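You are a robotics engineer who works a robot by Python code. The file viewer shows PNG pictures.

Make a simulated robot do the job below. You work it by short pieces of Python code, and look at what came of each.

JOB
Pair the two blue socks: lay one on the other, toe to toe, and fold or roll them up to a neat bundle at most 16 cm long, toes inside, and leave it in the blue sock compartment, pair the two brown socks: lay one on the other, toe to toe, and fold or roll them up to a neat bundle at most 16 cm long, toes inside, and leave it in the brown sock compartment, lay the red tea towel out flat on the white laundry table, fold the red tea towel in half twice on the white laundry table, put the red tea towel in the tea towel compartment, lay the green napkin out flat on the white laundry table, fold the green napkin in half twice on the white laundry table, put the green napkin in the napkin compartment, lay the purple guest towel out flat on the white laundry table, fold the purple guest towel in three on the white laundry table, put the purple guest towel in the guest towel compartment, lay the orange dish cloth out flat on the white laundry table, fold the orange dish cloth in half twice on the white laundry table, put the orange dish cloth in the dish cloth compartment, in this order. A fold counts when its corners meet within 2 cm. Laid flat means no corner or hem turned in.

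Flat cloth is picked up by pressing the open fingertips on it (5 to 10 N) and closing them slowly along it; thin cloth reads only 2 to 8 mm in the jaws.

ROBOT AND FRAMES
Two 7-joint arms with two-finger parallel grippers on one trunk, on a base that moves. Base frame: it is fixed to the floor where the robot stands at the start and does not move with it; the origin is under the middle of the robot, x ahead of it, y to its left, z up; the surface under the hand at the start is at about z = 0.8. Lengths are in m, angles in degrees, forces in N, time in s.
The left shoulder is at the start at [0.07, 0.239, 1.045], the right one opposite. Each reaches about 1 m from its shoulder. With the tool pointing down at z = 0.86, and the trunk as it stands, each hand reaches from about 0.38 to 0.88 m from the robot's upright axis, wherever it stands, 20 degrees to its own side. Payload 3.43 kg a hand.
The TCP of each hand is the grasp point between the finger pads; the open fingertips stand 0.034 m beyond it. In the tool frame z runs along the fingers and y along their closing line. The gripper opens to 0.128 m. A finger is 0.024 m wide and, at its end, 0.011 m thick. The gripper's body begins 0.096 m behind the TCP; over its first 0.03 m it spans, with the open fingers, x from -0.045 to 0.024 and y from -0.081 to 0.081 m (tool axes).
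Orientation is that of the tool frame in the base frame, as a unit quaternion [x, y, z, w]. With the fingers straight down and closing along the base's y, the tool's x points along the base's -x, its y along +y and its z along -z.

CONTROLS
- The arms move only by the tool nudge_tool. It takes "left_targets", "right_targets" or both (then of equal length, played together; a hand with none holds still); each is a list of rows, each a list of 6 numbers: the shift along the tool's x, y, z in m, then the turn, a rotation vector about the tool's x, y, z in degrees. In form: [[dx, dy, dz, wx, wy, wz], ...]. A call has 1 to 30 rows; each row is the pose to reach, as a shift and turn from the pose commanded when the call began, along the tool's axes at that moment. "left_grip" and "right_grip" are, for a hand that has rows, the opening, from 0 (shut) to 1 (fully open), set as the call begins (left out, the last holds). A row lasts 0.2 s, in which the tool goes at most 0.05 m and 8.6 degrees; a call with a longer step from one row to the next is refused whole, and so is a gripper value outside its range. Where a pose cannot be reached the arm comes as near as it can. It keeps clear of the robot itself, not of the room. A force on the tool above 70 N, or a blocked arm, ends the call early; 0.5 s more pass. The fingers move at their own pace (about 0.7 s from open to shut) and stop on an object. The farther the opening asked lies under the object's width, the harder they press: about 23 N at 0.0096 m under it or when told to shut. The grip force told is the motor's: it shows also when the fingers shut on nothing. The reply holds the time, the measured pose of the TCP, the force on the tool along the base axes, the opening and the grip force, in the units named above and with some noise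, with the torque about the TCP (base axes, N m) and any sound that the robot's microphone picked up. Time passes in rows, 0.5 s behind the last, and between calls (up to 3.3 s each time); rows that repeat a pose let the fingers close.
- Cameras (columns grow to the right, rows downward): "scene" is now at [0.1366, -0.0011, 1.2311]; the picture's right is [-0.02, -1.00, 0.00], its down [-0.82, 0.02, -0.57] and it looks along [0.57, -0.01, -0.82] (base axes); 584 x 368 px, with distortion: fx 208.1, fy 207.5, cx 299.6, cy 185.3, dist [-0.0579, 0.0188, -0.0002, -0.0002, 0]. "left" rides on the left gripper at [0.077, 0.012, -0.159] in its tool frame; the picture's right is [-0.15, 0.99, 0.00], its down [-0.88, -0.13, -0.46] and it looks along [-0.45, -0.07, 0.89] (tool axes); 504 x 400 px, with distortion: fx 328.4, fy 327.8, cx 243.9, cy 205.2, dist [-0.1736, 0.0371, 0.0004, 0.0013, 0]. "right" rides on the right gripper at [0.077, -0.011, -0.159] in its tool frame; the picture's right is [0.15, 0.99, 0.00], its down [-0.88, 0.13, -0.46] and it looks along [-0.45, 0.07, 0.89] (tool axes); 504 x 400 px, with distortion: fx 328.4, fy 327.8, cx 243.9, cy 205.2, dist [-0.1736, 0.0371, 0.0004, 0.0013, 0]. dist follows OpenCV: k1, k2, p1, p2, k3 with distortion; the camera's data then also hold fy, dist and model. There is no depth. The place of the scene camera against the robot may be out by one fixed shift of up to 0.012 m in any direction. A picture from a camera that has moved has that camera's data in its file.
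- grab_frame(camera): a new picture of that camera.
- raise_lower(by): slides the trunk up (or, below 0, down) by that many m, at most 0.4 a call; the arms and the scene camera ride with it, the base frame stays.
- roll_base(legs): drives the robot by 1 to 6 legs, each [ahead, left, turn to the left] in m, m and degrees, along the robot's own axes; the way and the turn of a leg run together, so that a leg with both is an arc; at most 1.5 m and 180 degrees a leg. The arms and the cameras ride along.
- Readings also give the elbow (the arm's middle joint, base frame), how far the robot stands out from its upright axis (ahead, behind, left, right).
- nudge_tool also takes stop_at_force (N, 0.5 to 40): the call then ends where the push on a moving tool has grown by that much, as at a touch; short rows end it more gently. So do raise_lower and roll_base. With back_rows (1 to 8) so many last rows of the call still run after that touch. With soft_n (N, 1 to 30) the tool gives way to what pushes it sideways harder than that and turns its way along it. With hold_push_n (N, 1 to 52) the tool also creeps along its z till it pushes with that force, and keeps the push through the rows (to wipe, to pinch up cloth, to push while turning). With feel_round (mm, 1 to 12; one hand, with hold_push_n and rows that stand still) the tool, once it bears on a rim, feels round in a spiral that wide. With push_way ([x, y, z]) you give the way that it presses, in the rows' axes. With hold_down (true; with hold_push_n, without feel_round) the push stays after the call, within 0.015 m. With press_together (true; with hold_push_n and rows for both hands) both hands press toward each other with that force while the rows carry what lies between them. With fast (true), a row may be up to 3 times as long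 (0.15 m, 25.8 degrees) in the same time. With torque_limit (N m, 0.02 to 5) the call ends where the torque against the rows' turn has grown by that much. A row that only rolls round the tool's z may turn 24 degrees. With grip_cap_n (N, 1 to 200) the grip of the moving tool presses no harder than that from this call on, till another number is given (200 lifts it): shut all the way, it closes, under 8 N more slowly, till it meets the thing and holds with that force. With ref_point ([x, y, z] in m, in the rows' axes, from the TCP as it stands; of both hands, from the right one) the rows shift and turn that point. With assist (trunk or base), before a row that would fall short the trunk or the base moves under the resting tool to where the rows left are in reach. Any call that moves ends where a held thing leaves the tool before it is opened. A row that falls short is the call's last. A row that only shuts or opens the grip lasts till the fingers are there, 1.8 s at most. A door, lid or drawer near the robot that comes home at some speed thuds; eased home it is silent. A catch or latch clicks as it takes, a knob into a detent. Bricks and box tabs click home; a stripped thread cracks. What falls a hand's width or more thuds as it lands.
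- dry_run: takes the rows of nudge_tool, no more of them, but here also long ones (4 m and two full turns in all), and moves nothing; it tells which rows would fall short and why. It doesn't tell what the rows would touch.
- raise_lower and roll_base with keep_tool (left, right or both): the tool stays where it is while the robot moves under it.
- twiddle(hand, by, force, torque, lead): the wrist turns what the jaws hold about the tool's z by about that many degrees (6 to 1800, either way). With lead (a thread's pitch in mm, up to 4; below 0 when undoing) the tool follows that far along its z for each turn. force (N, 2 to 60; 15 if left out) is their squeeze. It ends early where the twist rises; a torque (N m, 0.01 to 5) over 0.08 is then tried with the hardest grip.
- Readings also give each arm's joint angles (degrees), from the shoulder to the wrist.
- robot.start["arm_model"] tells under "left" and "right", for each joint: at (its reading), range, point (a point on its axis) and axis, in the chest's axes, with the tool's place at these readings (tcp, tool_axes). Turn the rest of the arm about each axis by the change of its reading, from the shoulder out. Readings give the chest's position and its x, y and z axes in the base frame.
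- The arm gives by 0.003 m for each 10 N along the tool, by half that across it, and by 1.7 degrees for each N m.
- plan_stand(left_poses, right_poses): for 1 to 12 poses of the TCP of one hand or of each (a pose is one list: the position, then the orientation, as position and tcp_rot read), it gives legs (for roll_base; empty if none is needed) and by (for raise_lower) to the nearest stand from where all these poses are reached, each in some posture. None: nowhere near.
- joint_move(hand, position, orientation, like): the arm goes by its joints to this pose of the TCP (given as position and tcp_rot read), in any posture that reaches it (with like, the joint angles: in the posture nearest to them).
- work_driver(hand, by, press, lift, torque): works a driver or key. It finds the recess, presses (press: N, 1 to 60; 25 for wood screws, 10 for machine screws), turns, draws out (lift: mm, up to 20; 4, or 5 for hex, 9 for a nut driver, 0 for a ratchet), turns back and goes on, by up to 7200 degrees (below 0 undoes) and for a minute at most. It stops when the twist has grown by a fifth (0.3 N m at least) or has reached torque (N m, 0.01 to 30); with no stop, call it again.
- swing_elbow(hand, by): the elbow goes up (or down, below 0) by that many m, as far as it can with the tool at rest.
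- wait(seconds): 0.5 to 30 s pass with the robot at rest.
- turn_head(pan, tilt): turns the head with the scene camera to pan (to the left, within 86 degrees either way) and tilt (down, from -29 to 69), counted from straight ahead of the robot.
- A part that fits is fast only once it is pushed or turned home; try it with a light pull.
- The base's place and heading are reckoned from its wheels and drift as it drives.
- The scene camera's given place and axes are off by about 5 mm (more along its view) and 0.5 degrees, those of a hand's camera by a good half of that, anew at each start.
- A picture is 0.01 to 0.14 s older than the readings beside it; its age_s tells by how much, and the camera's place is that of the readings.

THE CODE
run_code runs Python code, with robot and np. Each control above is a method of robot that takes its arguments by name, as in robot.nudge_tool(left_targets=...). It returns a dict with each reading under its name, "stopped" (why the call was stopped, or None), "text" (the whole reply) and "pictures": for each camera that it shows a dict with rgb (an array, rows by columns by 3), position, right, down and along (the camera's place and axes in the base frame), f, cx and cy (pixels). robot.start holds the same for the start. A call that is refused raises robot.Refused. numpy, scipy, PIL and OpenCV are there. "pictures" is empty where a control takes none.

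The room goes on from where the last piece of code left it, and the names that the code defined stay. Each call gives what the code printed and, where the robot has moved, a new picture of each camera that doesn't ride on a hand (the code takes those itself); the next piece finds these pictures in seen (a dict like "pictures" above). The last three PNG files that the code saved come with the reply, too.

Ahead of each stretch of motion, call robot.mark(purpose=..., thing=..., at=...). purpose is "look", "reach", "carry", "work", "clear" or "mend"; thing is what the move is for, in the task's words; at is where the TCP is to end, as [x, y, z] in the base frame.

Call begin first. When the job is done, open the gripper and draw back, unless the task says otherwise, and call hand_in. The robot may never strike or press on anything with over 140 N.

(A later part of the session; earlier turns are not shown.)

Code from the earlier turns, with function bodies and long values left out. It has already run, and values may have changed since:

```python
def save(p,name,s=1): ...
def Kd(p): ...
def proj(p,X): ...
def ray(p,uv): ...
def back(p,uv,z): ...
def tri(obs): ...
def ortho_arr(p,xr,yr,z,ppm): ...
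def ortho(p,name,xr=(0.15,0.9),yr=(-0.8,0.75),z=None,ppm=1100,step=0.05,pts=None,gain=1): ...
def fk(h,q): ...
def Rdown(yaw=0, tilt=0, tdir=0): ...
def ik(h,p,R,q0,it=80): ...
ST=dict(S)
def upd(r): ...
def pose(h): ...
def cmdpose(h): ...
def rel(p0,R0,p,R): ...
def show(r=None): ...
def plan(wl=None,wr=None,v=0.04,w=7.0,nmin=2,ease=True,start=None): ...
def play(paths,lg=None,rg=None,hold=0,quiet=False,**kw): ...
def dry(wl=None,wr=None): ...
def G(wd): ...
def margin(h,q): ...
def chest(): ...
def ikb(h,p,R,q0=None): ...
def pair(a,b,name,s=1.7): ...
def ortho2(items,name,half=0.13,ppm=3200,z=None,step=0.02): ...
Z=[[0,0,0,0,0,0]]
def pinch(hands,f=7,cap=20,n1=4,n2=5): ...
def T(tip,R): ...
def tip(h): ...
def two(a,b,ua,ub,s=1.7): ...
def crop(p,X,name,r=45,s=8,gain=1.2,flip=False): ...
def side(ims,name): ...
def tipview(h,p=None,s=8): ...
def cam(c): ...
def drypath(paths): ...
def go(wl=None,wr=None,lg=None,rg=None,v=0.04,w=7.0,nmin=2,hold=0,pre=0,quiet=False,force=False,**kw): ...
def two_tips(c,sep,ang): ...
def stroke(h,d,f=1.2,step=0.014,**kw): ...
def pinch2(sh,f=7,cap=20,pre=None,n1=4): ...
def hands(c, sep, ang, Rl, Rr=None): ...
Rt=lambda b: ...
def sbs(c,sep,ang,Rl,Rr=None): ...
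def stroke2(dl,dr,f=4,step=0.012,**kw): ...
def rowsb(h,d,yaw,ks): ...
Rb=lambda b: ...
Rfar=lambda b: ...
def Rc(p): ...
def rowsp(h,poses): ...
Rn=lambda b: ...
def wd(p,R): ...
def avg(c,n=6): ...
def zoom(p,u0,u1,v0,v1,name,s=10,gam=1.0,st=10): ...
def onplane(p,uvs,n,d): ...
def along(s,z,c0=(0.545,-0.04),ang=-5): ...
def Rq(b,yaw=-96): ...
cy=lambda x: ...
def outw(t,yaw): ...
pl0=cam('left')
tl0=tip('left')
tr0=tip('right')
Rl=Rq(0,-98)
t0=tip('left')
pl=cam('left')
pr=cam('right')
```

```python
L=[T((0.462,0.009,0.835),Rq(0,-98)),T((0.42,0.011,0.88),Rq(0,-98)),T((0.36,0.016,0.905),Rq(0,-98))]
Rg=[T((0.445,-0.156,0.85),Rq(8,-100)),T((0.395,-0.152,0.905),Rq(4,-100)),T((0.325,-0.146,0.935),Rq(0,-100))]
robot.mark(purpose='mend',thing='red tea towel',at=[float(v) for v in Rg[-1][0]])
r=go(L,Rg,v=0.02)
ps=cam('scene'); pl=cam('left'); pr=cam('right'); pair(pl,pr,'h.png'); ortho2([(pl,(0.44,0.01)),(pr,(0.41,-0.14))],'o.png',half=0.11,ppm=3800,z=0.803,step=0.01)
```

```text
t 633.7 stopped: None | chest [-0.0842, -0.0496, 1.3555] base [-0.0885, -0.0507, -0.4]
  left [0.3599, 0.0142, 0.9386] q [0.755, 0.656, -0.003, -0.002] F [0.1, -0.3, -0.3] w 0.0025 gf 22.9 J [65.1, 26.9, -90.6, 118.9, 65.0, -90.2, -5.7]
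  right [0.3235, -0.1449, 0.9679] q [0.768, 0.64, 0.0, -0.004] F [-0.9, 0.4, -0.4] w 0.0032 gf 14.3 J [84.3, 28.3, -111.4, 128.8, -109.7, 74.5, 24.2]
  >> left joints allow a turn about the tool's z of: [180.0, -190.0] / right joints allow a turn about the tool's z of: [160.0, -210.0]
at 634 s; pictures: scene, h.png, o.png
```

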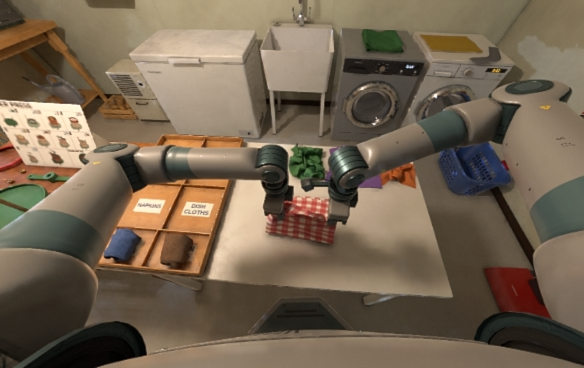

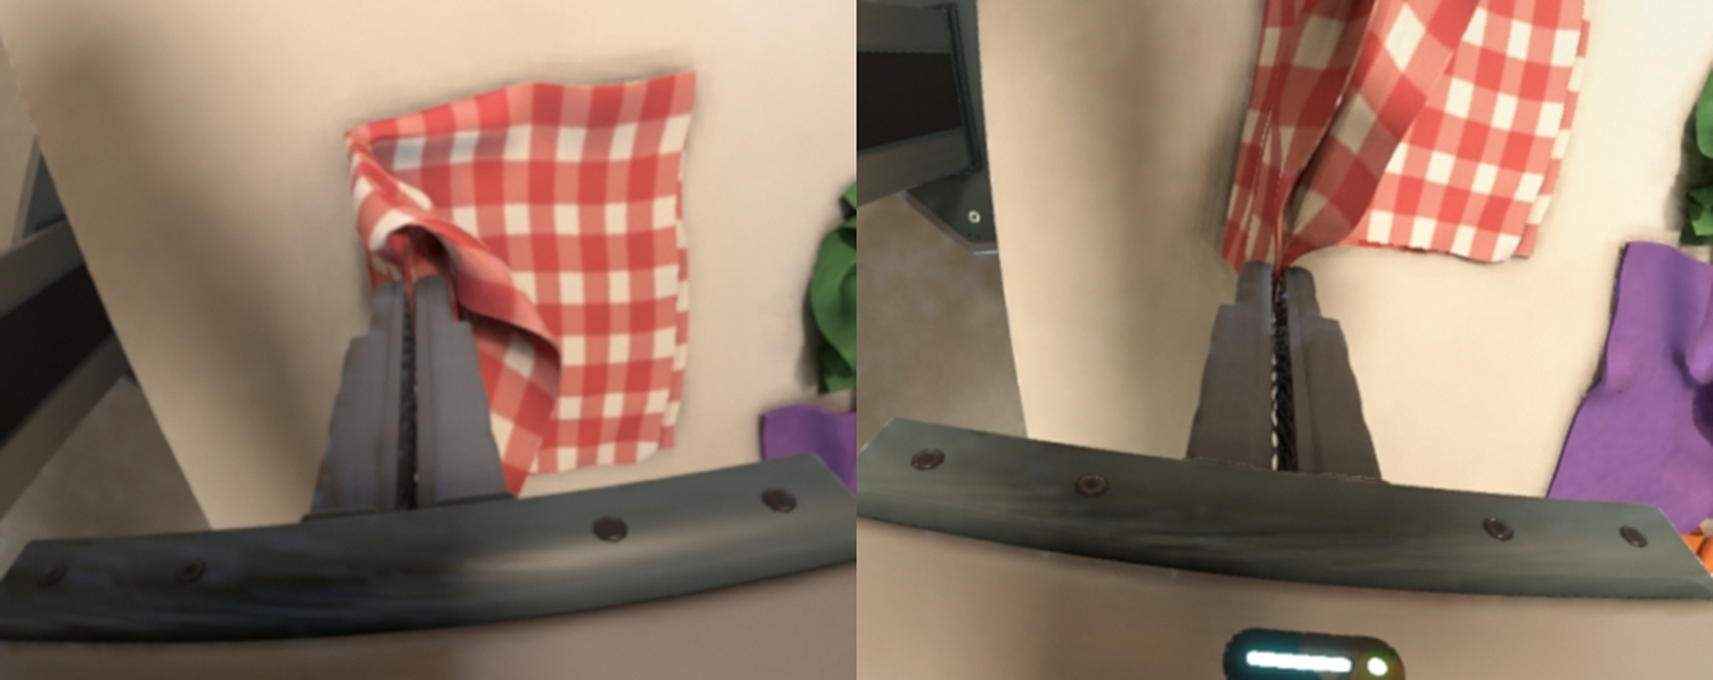

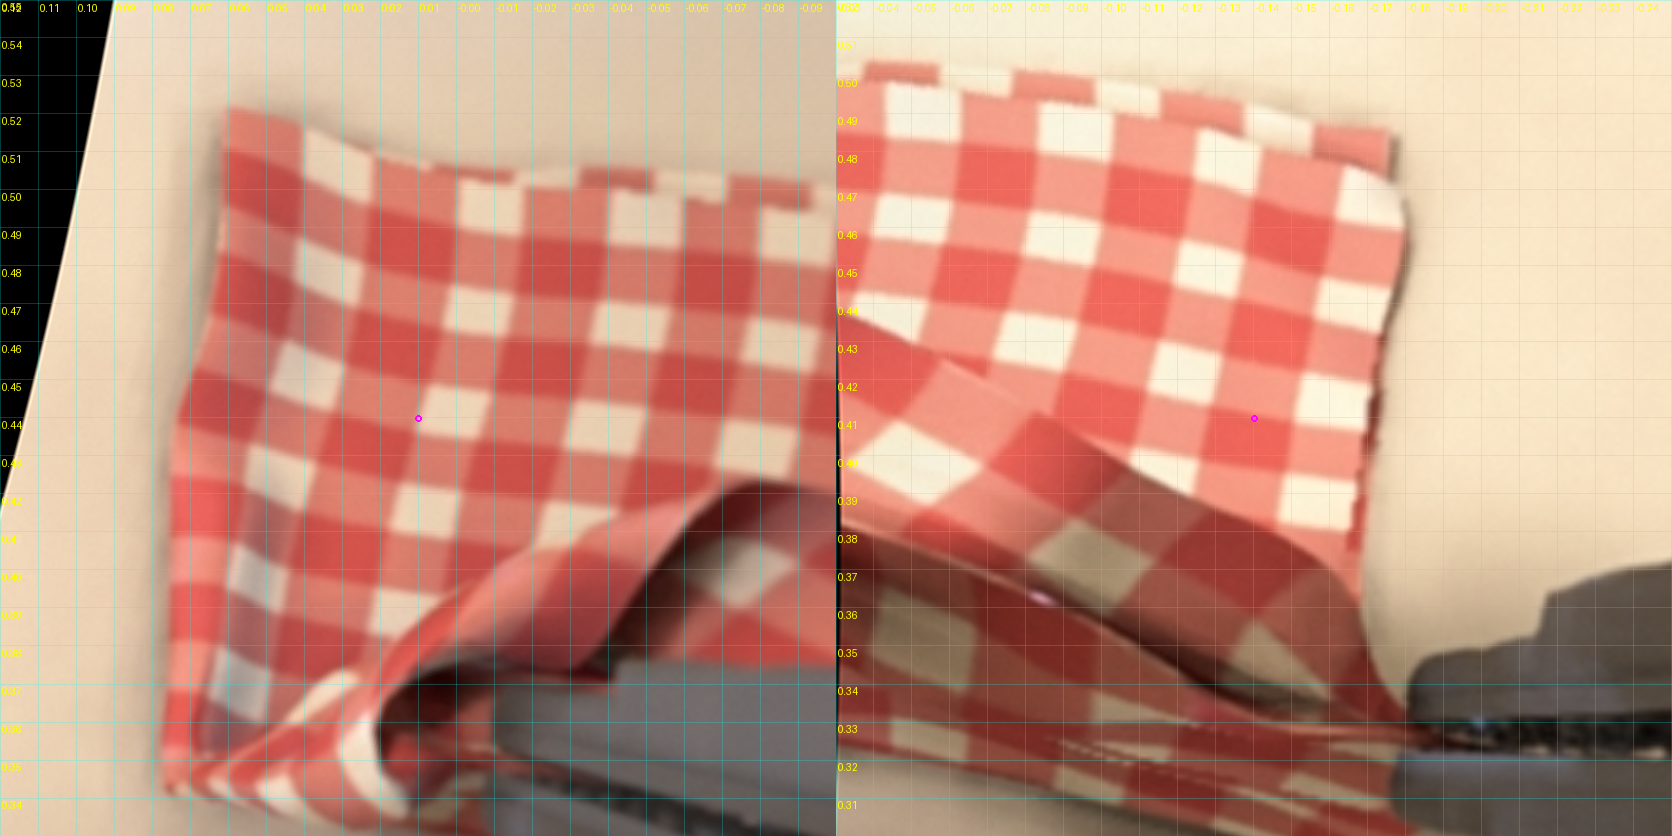

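```python
Rf=lambda b,yaw: Rdown(yaw,b,yaw+90)
L=[T((0.405,0.014,0.888),Rf(8,-98)),T((0.438,0.011,0.855),Rf(16,-98)),T((0.449,0.010,0.835),Rf(20,-98))]
Rg=[T((0.398,-0.151,0.897),Rf(3,-100)),T((0.436,-0.155,0.856),Rf(6,-100)),T((0.447,-0.157,0.836),Rf(8,-100))]
robot.mark(purpose='mend',thing='red tea towel',at=[float(v) for v in Rg[-1][0]])
r=go(L,Rg,v=0.016,w=5)
ps=cam('scene'); pl=cam('left'); pr=cam('right'); pair(pl,pr,'h.png'); ortho2([(pl,(0.43,0.01)),(pr,(0.41,-0.14))],'o.png',half=0.11,ppm=3800,z=0.806,step=0.01)
```

```text
t 636.3 stopped: None | chest [-0.0834, -0.0498, 1.3576] base [-0.0885, -0.0507, -0.4]
  left [0.4372, 0.0119, 0.8666] q [0.743, 0.646, 0.117, 0.129] F [-0.1, 0.0, 1.0] w 0.0025 gf 23.3 J [59.2, 26.9, -96.3, 112.2, 36.2, -80.5, -5.6]
  right [0.4443, -0.1571, 0.8718] q [0.763, 0.642, 0.047, 0.055] F [0.2, 0.5, -0.4] w 0.0032 gf 13.7 J [77.5, 25.9, -114.8, 107.1, -120.7, 66.8, 11.8]
  >> left joints allow a turn about the tool's z of: [210.0, -250.0] / right joints allow a turn about the tool's z of: [210.0, -200.0]
at 636 s; pictures: scene, h.png, o.png
```

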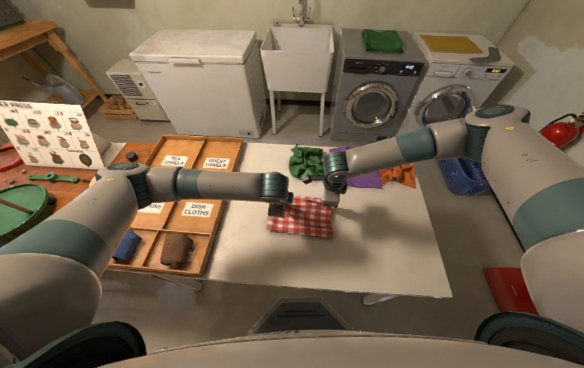

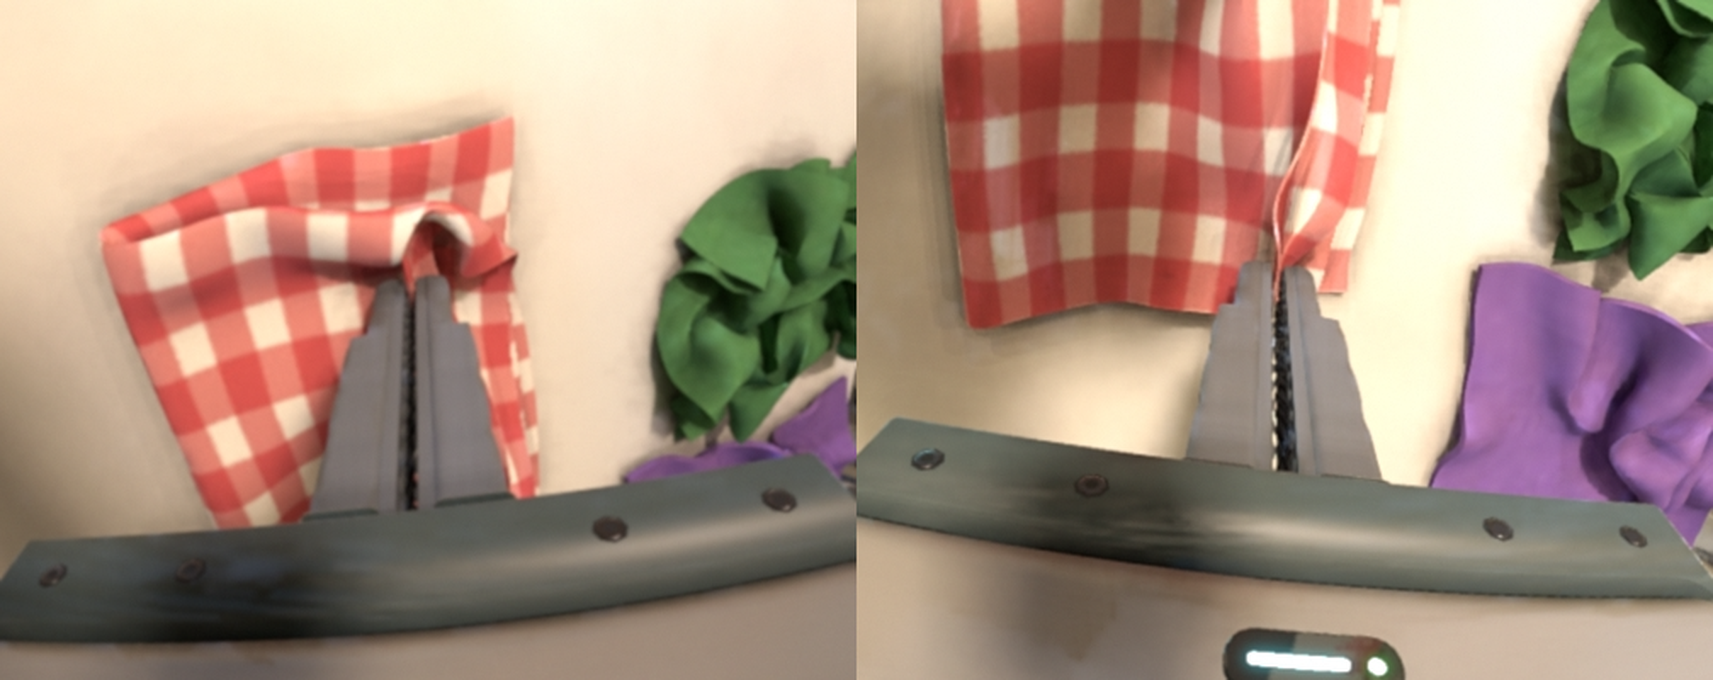

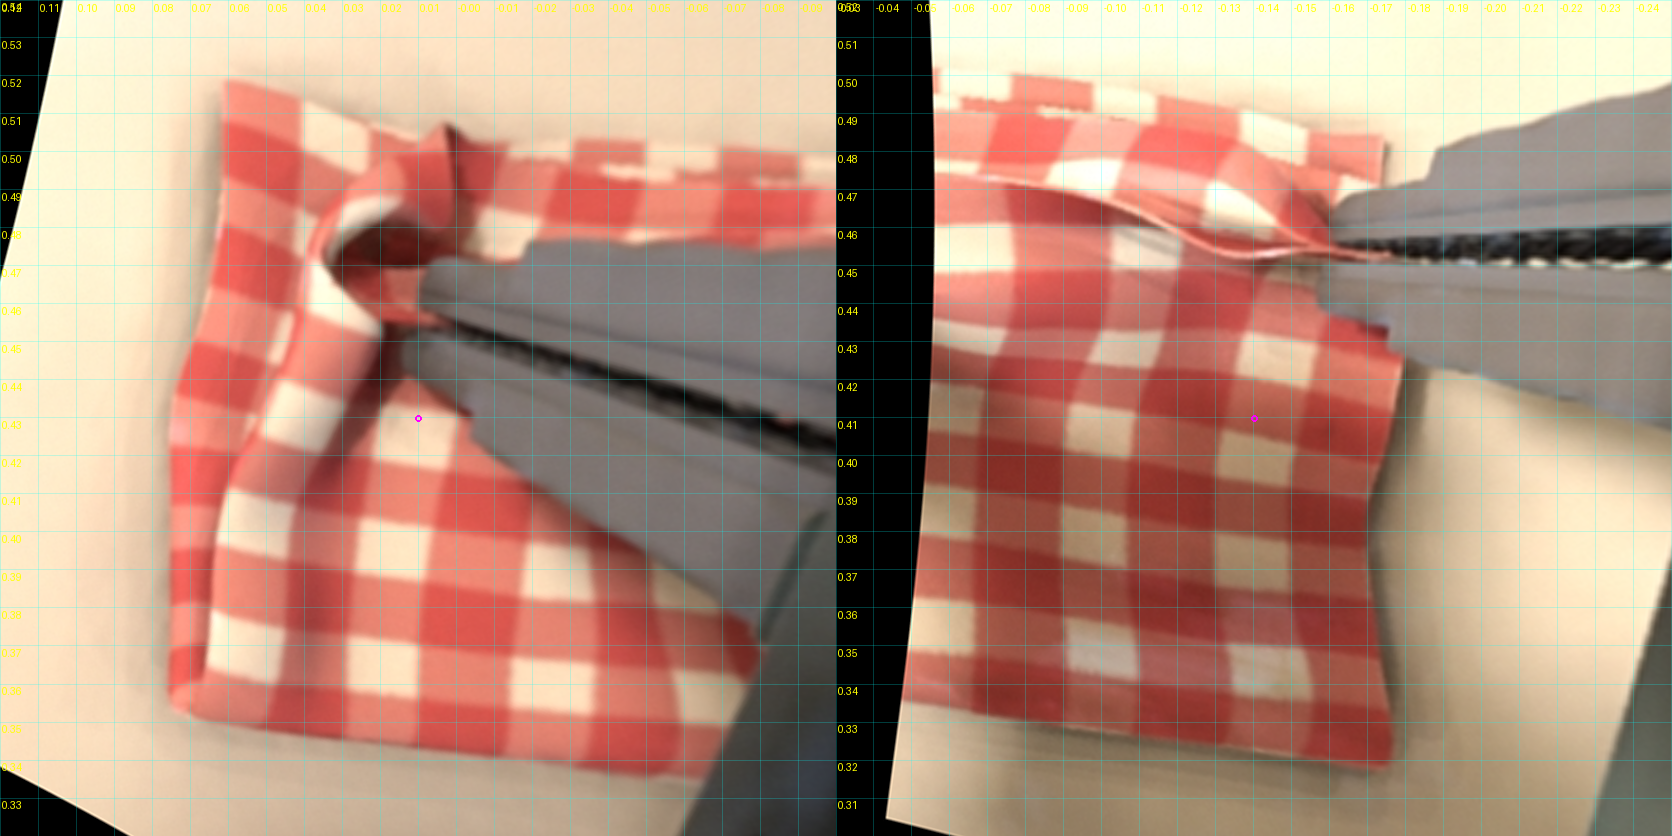

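```python
L=[T((0.452,0.011,0.822),Rf(14,-98)),T((0.453,0.011,0.812),Rf(6,-98))]
Rg=[T((0.456,-0.158,0.824),Rf(3,-100)),T((0.460,-0.158,0.813),Rf(0,-100))]
r=go(L,Rg,v=0.01,w=5,quiet=True)
tl0=tip('left'); tr0=tip('right'); print(tl0,tr0,ST['left_contact_force'],ST['right_contact_force'])
L=[T(tl0+[0.012,0,0.002],Rf(4,-98)),T(tl0+[0.02,0,0.02],Rf(0,-98)),T(tl0+[0.03,0.01,0.06],Rf(0,-98))]
Rg=[T(tr0+[0.006,0,0.003],Rf(0,-100)),T(tr0+[0.008,0,0.02],Rf(0,-100)),T(tr0+[0.0,-0.03,0.06],Rf(0,-100))]
robot.mark(purpose='clear',thing='red tea towel',at=[float(v) for v in Rg[-1][0]])
r=go(L,Rg,lg=G(0.046),rg=G(0.03),v=0.014,w=5)
ps=cam('scene'); pl=cam('left'); pr=cam('right'); pair(pl,pr,'h.png'); ortho2([(pl,(0.43,0.01)),(pr,(0.41,-0.14))],'o.png',half=0.11,ppm=3800,z=0.808,step=0.01)
```

```text
[0.45368525 0.00902625 0.81107227] [ 0.45782278 -0.15725202  0.81120116] [0.4, -0.4, -0.3] [0.8, -0.3, 0.6]
t 640.7 stopped: None | chest [-0.0831, -0.0502, 1.3572] base [-0.0885, -0.0507, -0.4]
  left [0.4827, 0.0204, 0.9053] q [0.754, 0.657, -0.001, 0.003] F [0.3, 0.1, 0.3] w 0.0459 gf 0.0 J [67.2, 23.9, -90.5, 95.6, 67.9, -82.2, -24.4]
  right [0.4587, -0.1887, 0.9065] q [0.765, 0.644, -0.001, -0.002] F [-0.2, -0.3, 0.2] w 0.0303 gf 0.1 J [81.6, 30.0, -112.3, 103.3, -104.3, 66.3, -2.6]
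  >> left joints allow a turn about the tool's z of: [150.0, -220.0] / right joints allow a turn about the tool's z of: [180.0, -170.0]
at 641 s; pictures: scene, h.png, o.png
```

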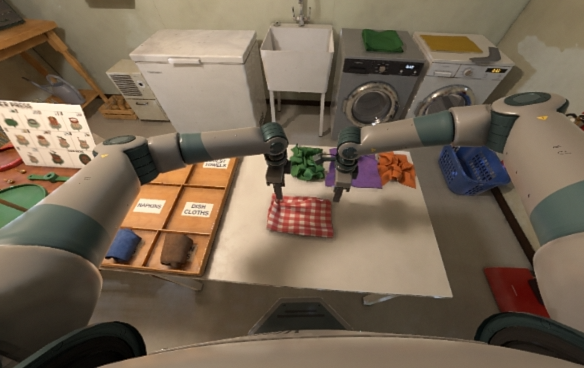

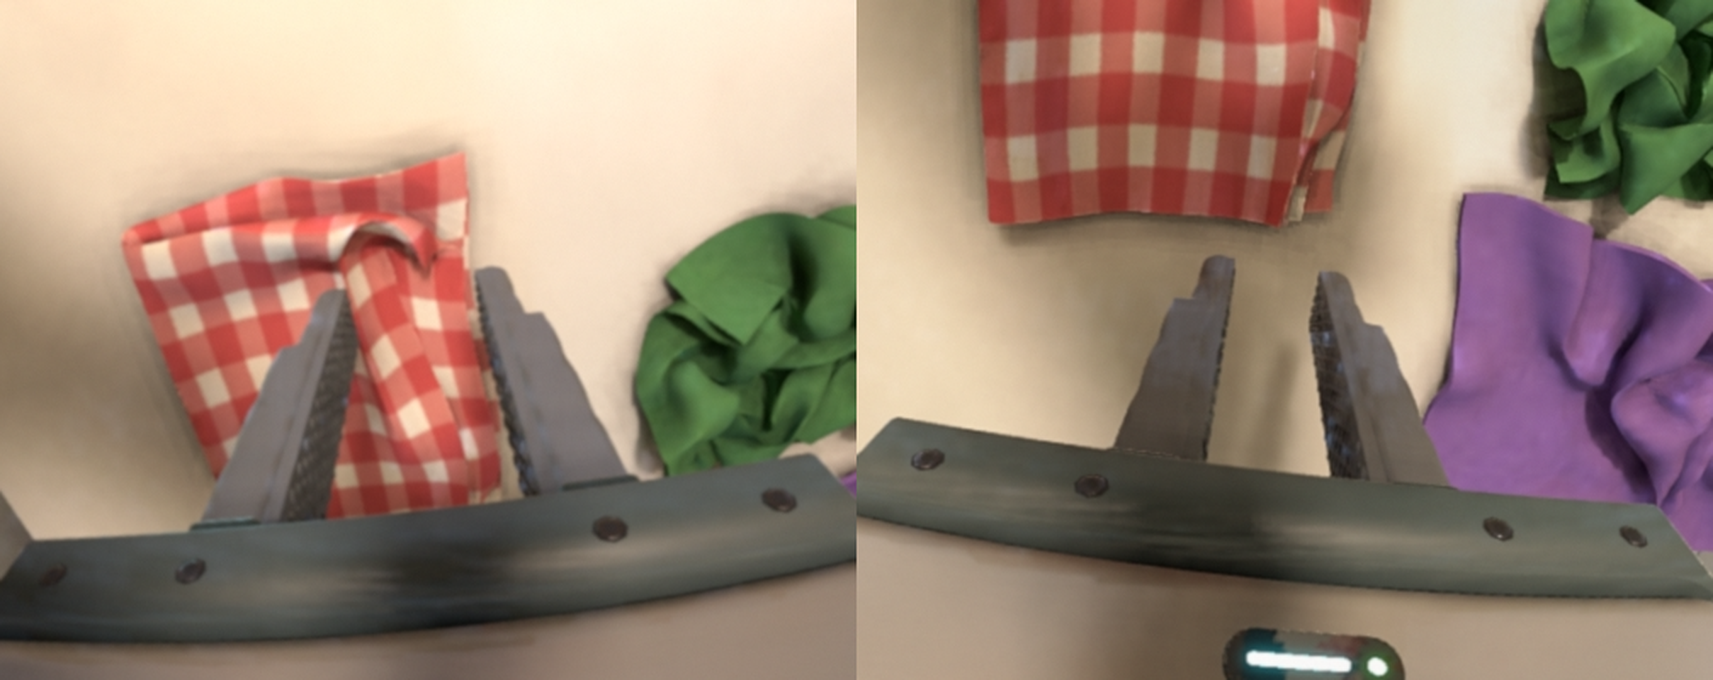

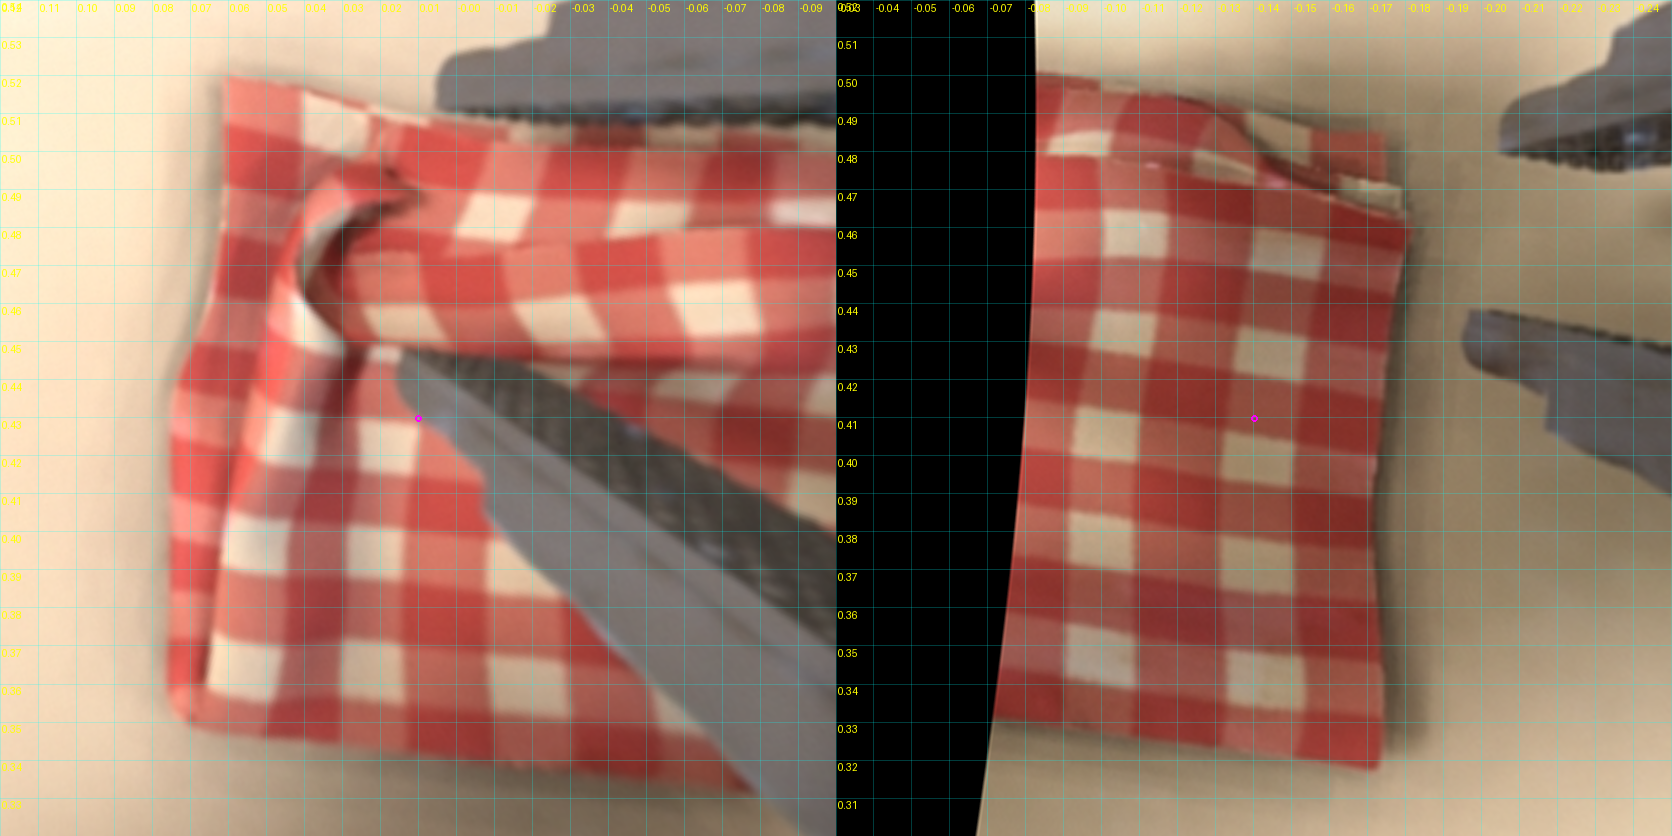

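```python
Rs=Rdown(-95,55,85)
tgt=T((0.455,-0.265,0.83),Rs)
robot.mark(purpose='look',thing='red tea towel',at=[float(v) for v in tgt[0]])
pr0=pr
r=go(None,[tgt],v=0.04,w=8)
pr=avg('right',6); zoom(pr,180,310,50,130,'c.png',s=12,gam=0.6); zoom(pr0,230,310,70,150,'d.png',s=10,gam=0.7)
```

```text
t 643.5 stopped: None | chest [-0.0843, -0.0518, 1.3561] base [-0.0885, -0.0508, -0.4]
  left [0.4826, 0.0201, 0.9057] q [0.754, 0.657, 0.0, 0.002] F [0.1, 0.3, 0.2] w 0.0459 gf 0.1 J [67.2, 24.0, -90.5, 95.5, 67.9, -82.2, -24.5]
  right [0.4526, -0.2916, 0.8498] q [0.654, 0.598, 0.342, -0.312] F [0.8, 0.5, 1.0] w 0.0303 gf 0.0 J [44.7, 54.1, -80.3, 83.8, -45.6, 43.0, -98.0]
  >> right joints allow a turn about the tool's z of: [320.0, -80.0]
at 643 s; pictures: scene, c.png, d.png
```

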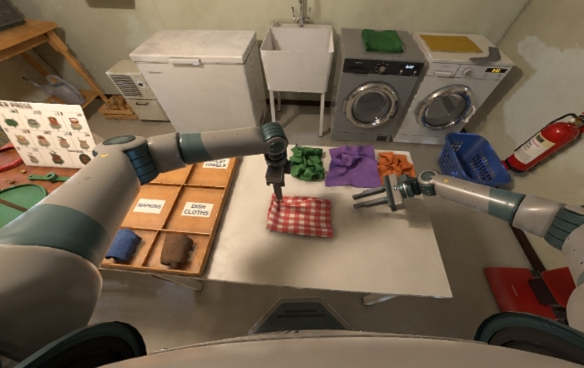

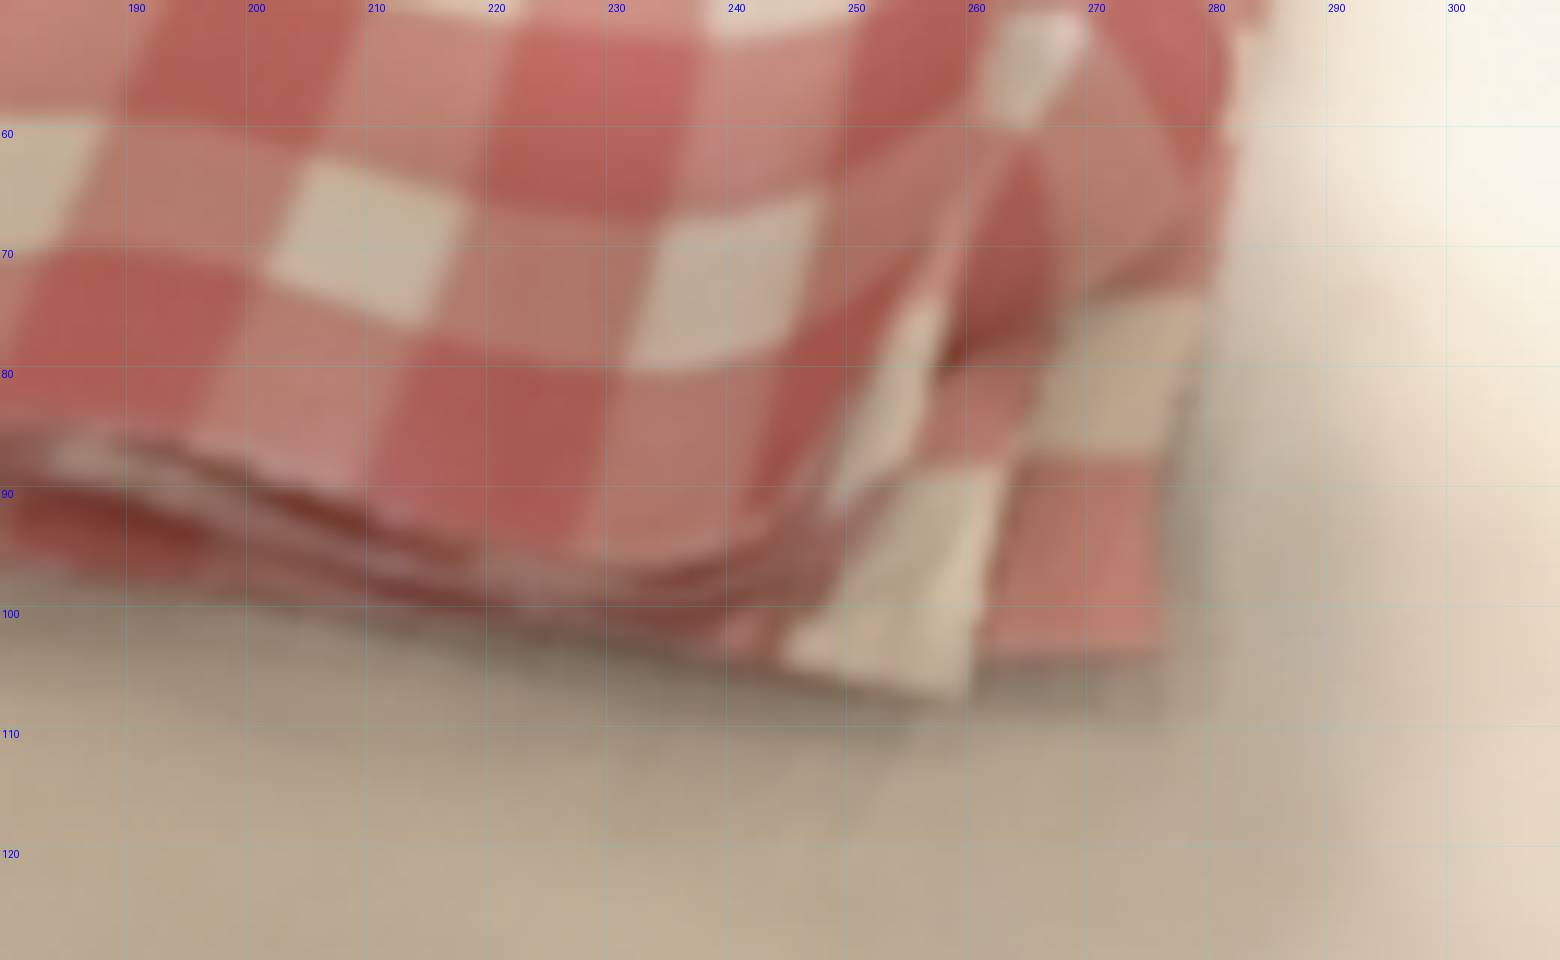

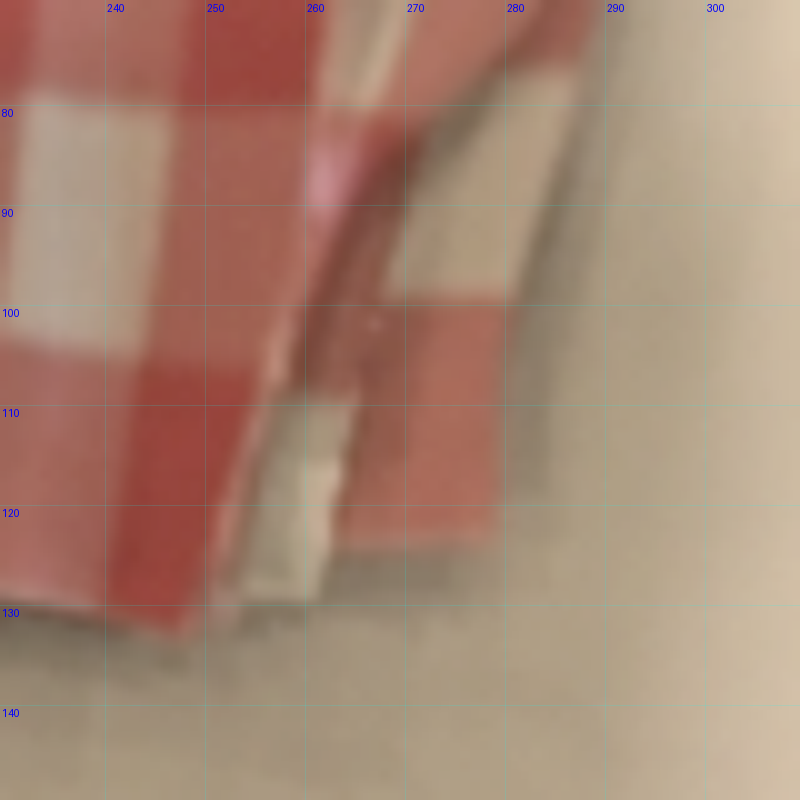

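```python
Rl=Rq(0,-96); Rr=Rq(12,-104)
def farfinger(p,R,w):   # pose so that the far finger's inner tip edge is at p
    return T(np.array(p,float)-R[:,1]*w/2*np.sign(R[0,1]),R)
L=[T((0.455,0.008,0.845),Rl),T((0.448,0.004,0.83),Rl),T((0.448,0.004,0.807),Rl)]
Rg=[T((0.445,-0.21,0.865),Rdown(-100,22,100)),farfinger((0.473,-0.167,0.85),Rr,0.07),farfinger((0.473,-0.167,0.835),Rr,0.07)]
robot.mark(purpose='mend',thing='red tea towel',at=[0.462,0.004,0.838])
r=go(L,Rg,lg=G(0.035),rg=G(0.07),v=0.025,w=8,quiet=True)
r=upd(robot.nudge_tool(left_targets=Z*3,hold_push_n=4)); print(ST['left_position'],ST['left_contact_force'])
r=upd(robot.nudge_tool(left_targets=rowsb('left',(0.014,0.002),0,(0.7,1,1,1)),hold_push_n=4,left_grip=G(0.064),hold_down=True)); show(r)
pl=cam('left'); pr=cam('right'); pair(pl,pr,'h.png'); ortho2([(pl,(0.46,0.01)),(pr,(0.46,-0.15))],'o.png',half=0.07,ppm=6000,z=0.808,step=0.01)
```

```text
[0.4487, 0.0047, 0.8376] [-0.5, 0.9, 4.5]
t 648.4 stopped: None | chest [-0.085, -0.05, 1.3565] base [-0.0885, -0.0508, -0.4]
  left [0.461, 0.0054, 0.8382] q [0.745, 0.667, -0.001, 0.0] F [-1.5, -0.7, 2.8] w 0.0631 gf 0.1 J [61.4, 21.3, -92.7, 91.9, 62.3, -78.3, -22.0]
  right [0.4461, -0.1614, 0.8742] q [0.785, 0.611, -0.062, -0.083] F [1.1, 0.1, 1.0] w 0.0702 gf 0.0 J [80.1, 24.9, -115.1, 92.8, -88.7, 62.7, -9.3]
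  >> left joints allow a turn about the tool's z of: [160.0, -240.0]
at 648 s; pictures: scene, h.png, o.png
```

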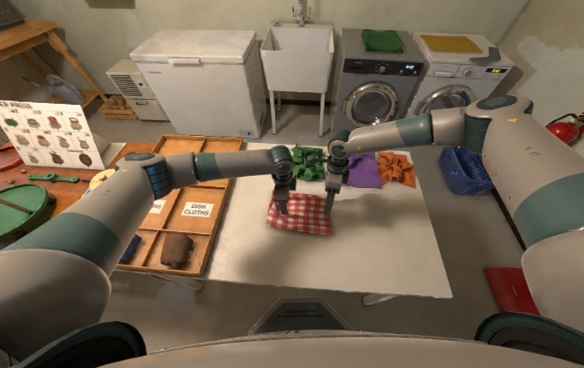

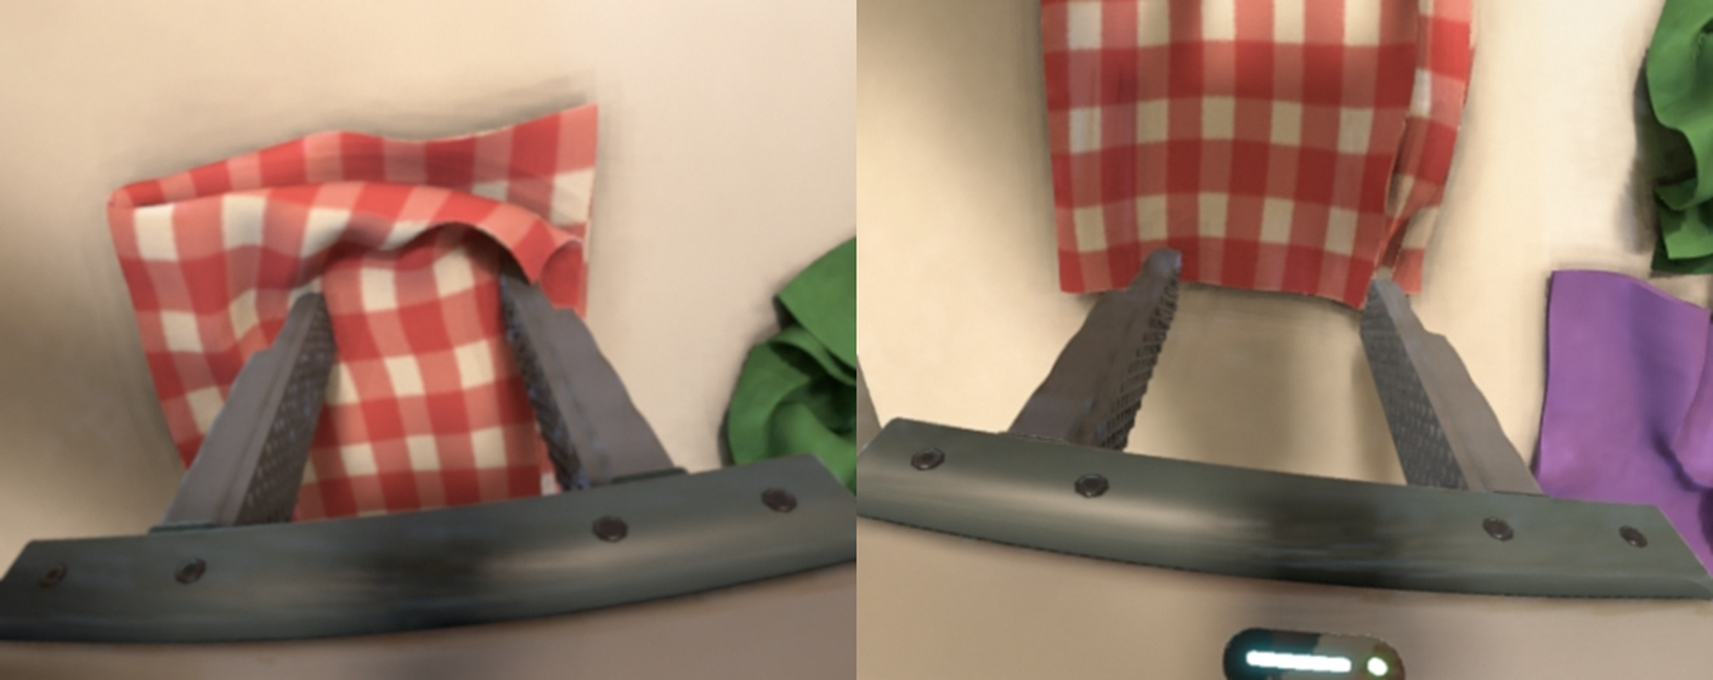

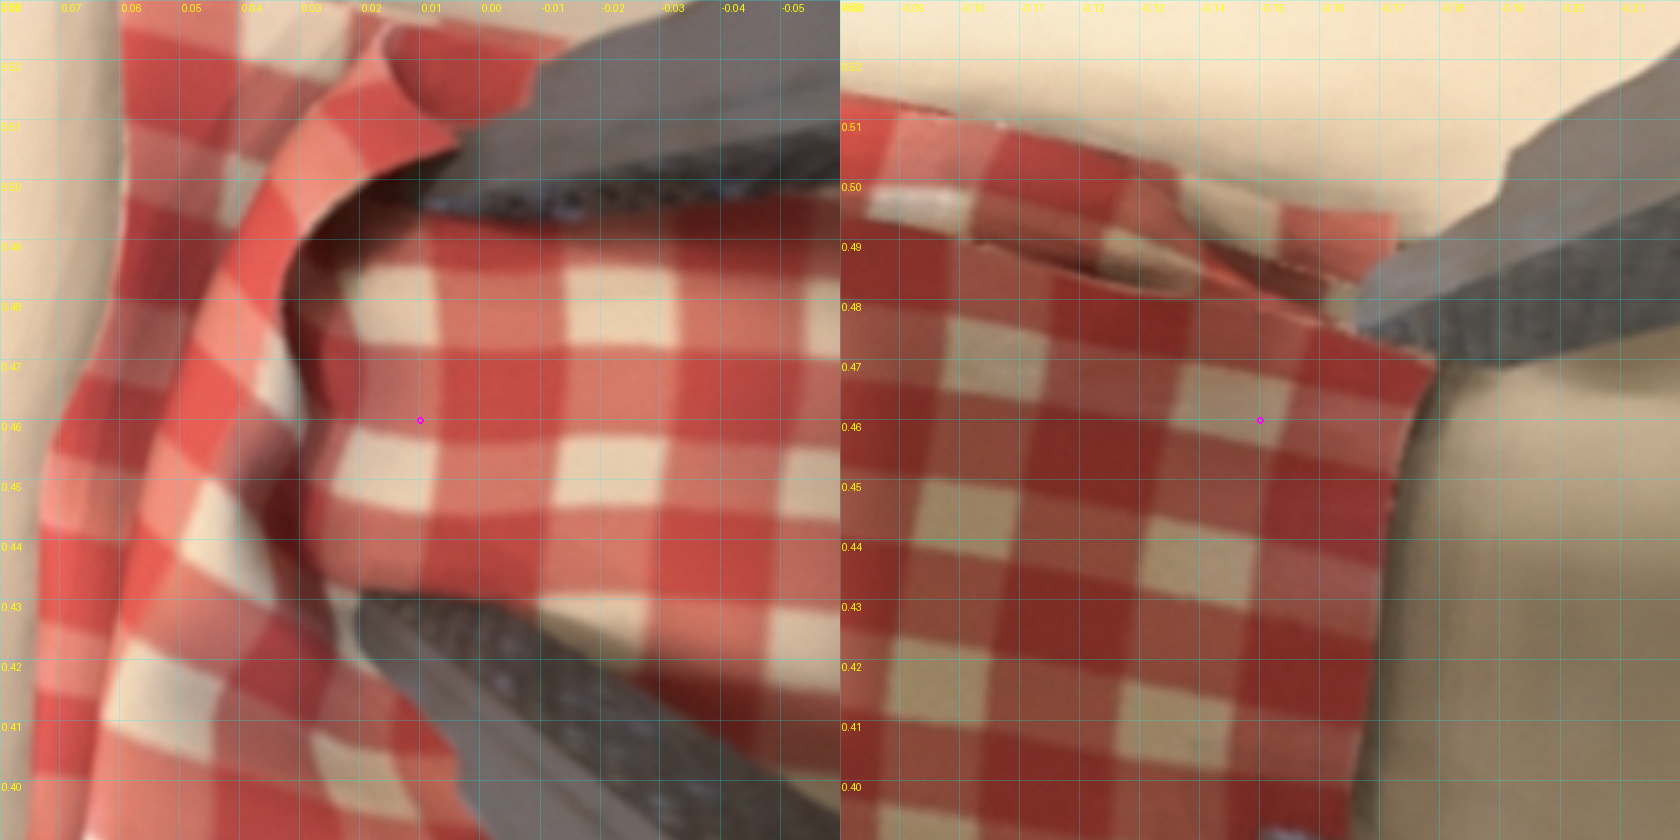

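```python
w=0.07; y=-0.166
path=[(0.479,y,0.82),(0.479,y,0.8078),(0.466,y+0.002,0.8078),(0.459,y+0.003,0.816),(0.451,y+0.004,0.826),(0.438,y+0.005,0.829)]
robot.mark(purpose='mend',thing='red tea towel',at=[0.41,-0.155,0.87])
r=go(None,[farfinger(p,Rr,w) for p in path[:2]],v=0.012,quiet=True,hold=1)
print(tip('right')+pose('right')[1][:,1]*w/2,ST['right_contact_force'])
pr0=cam('right')
r=go(None,[farfinger(p,Rr,w) for p in path[2:]],v=0.007)
pr=avg('right',4); side([zoom(pr0,240,360,80,220,None,s=7,gam=0.75),zoom(pr,240,360,80,220,None,s=7,gam=0.75)],'c.png')
```

```text
[ 0.47852136 -0.1656602   0.80922671] [0.2, -0.7, 0.3]
t 651.8 stopped: None | chest [-0.0849, -0.05, 1.3568] base [-0.0885, -0.0507, -0.4]
  left [0.4608, 0.0053, 0.8381] q [0.745, 0.667, -0.001, 0.001] F [-2.3, 1.0, 4.4] w 0.0629 gf 0.1 J [61.3, 21.2, -92.7, 91.8, 62.2, -78.2, -22.0]
  right [0.4128, -0.1545, 0.8682] q [0.785, 0.611, -0.063, -0.083] F [0.9, -0.1, -0.6] w 0.0702 gf 0.0 J [79.8, 25.1, -116.9, 98.3, -92.1, 60.8, -3.1]
  >> right joints allow a turn about the tool's z of: [170.0, -160.0]
at 652 s; pictures: scene, c.png
```

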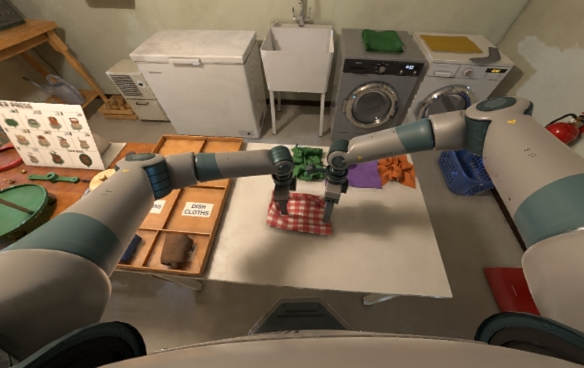

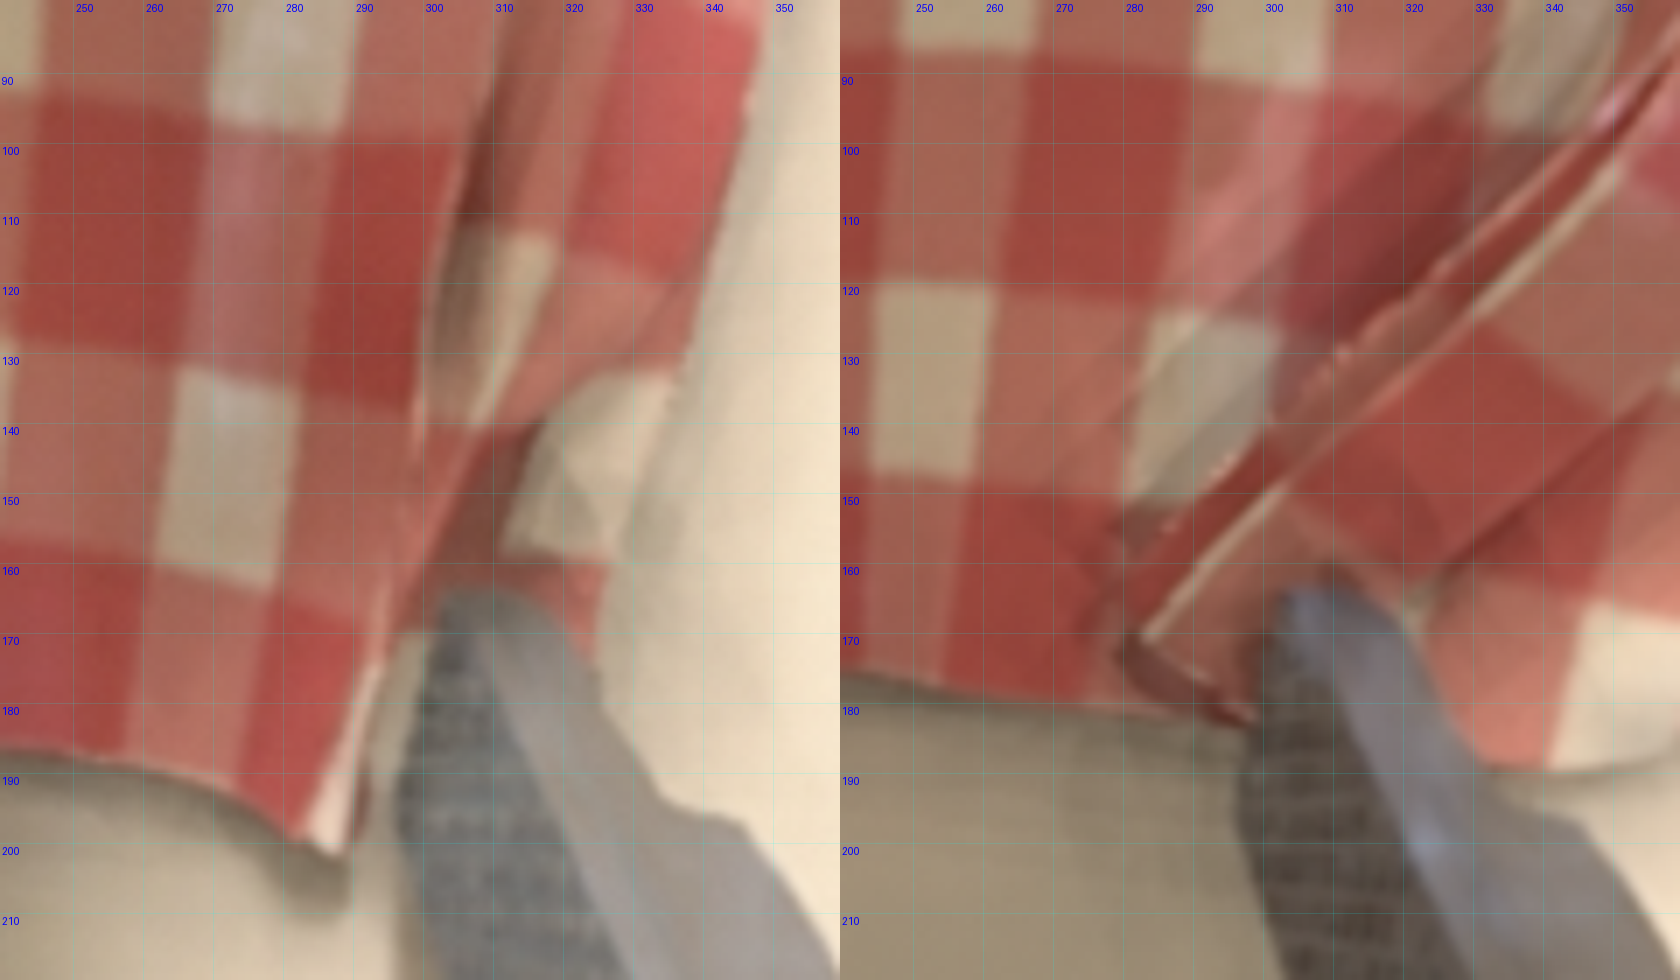

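```python
print(np.round(back(pr,[(323,161),(340,148),(358,137),(297,182),(340,189)],0.806),3))
for z in (0.815,0.825,0.835): print(z,np.round(back(pr,[(283,170),(305,147),(350,103)],z),3)[:,:2].tolist())
ps=avg('scene',6); zoom(ps,305,345,185,220,'e.png',s=22,gam=0.8); print(tip('right')+pose('right')[1][:,1]*w/2)
zoom(pr,230,400,40,220,'c.png',s=6,gam=0.75)
```

```text
[[ 0.456 -0.156  0.806]
 [ 0.467 -0.147  0.806]
 [ 0.479 -0.14   0.806]
 [ 0.438 -0.172  0.806]
 [ 0.468 -0.177  0.806]]
0.815 [[0.429, -0.159], [0.444, -0.143], [0.473, -0.116]]
0.825 [[0.43, -0.156], [0.445, -0.141], [0.472, -0.115]]
0.835 [[0.431, -0.152], [0.445, -0.138], [0.471, -0.113]]
[ 0.43918634 -0.16108376  0.82768562]
at 652 s; pictures: e.png, c.png
```

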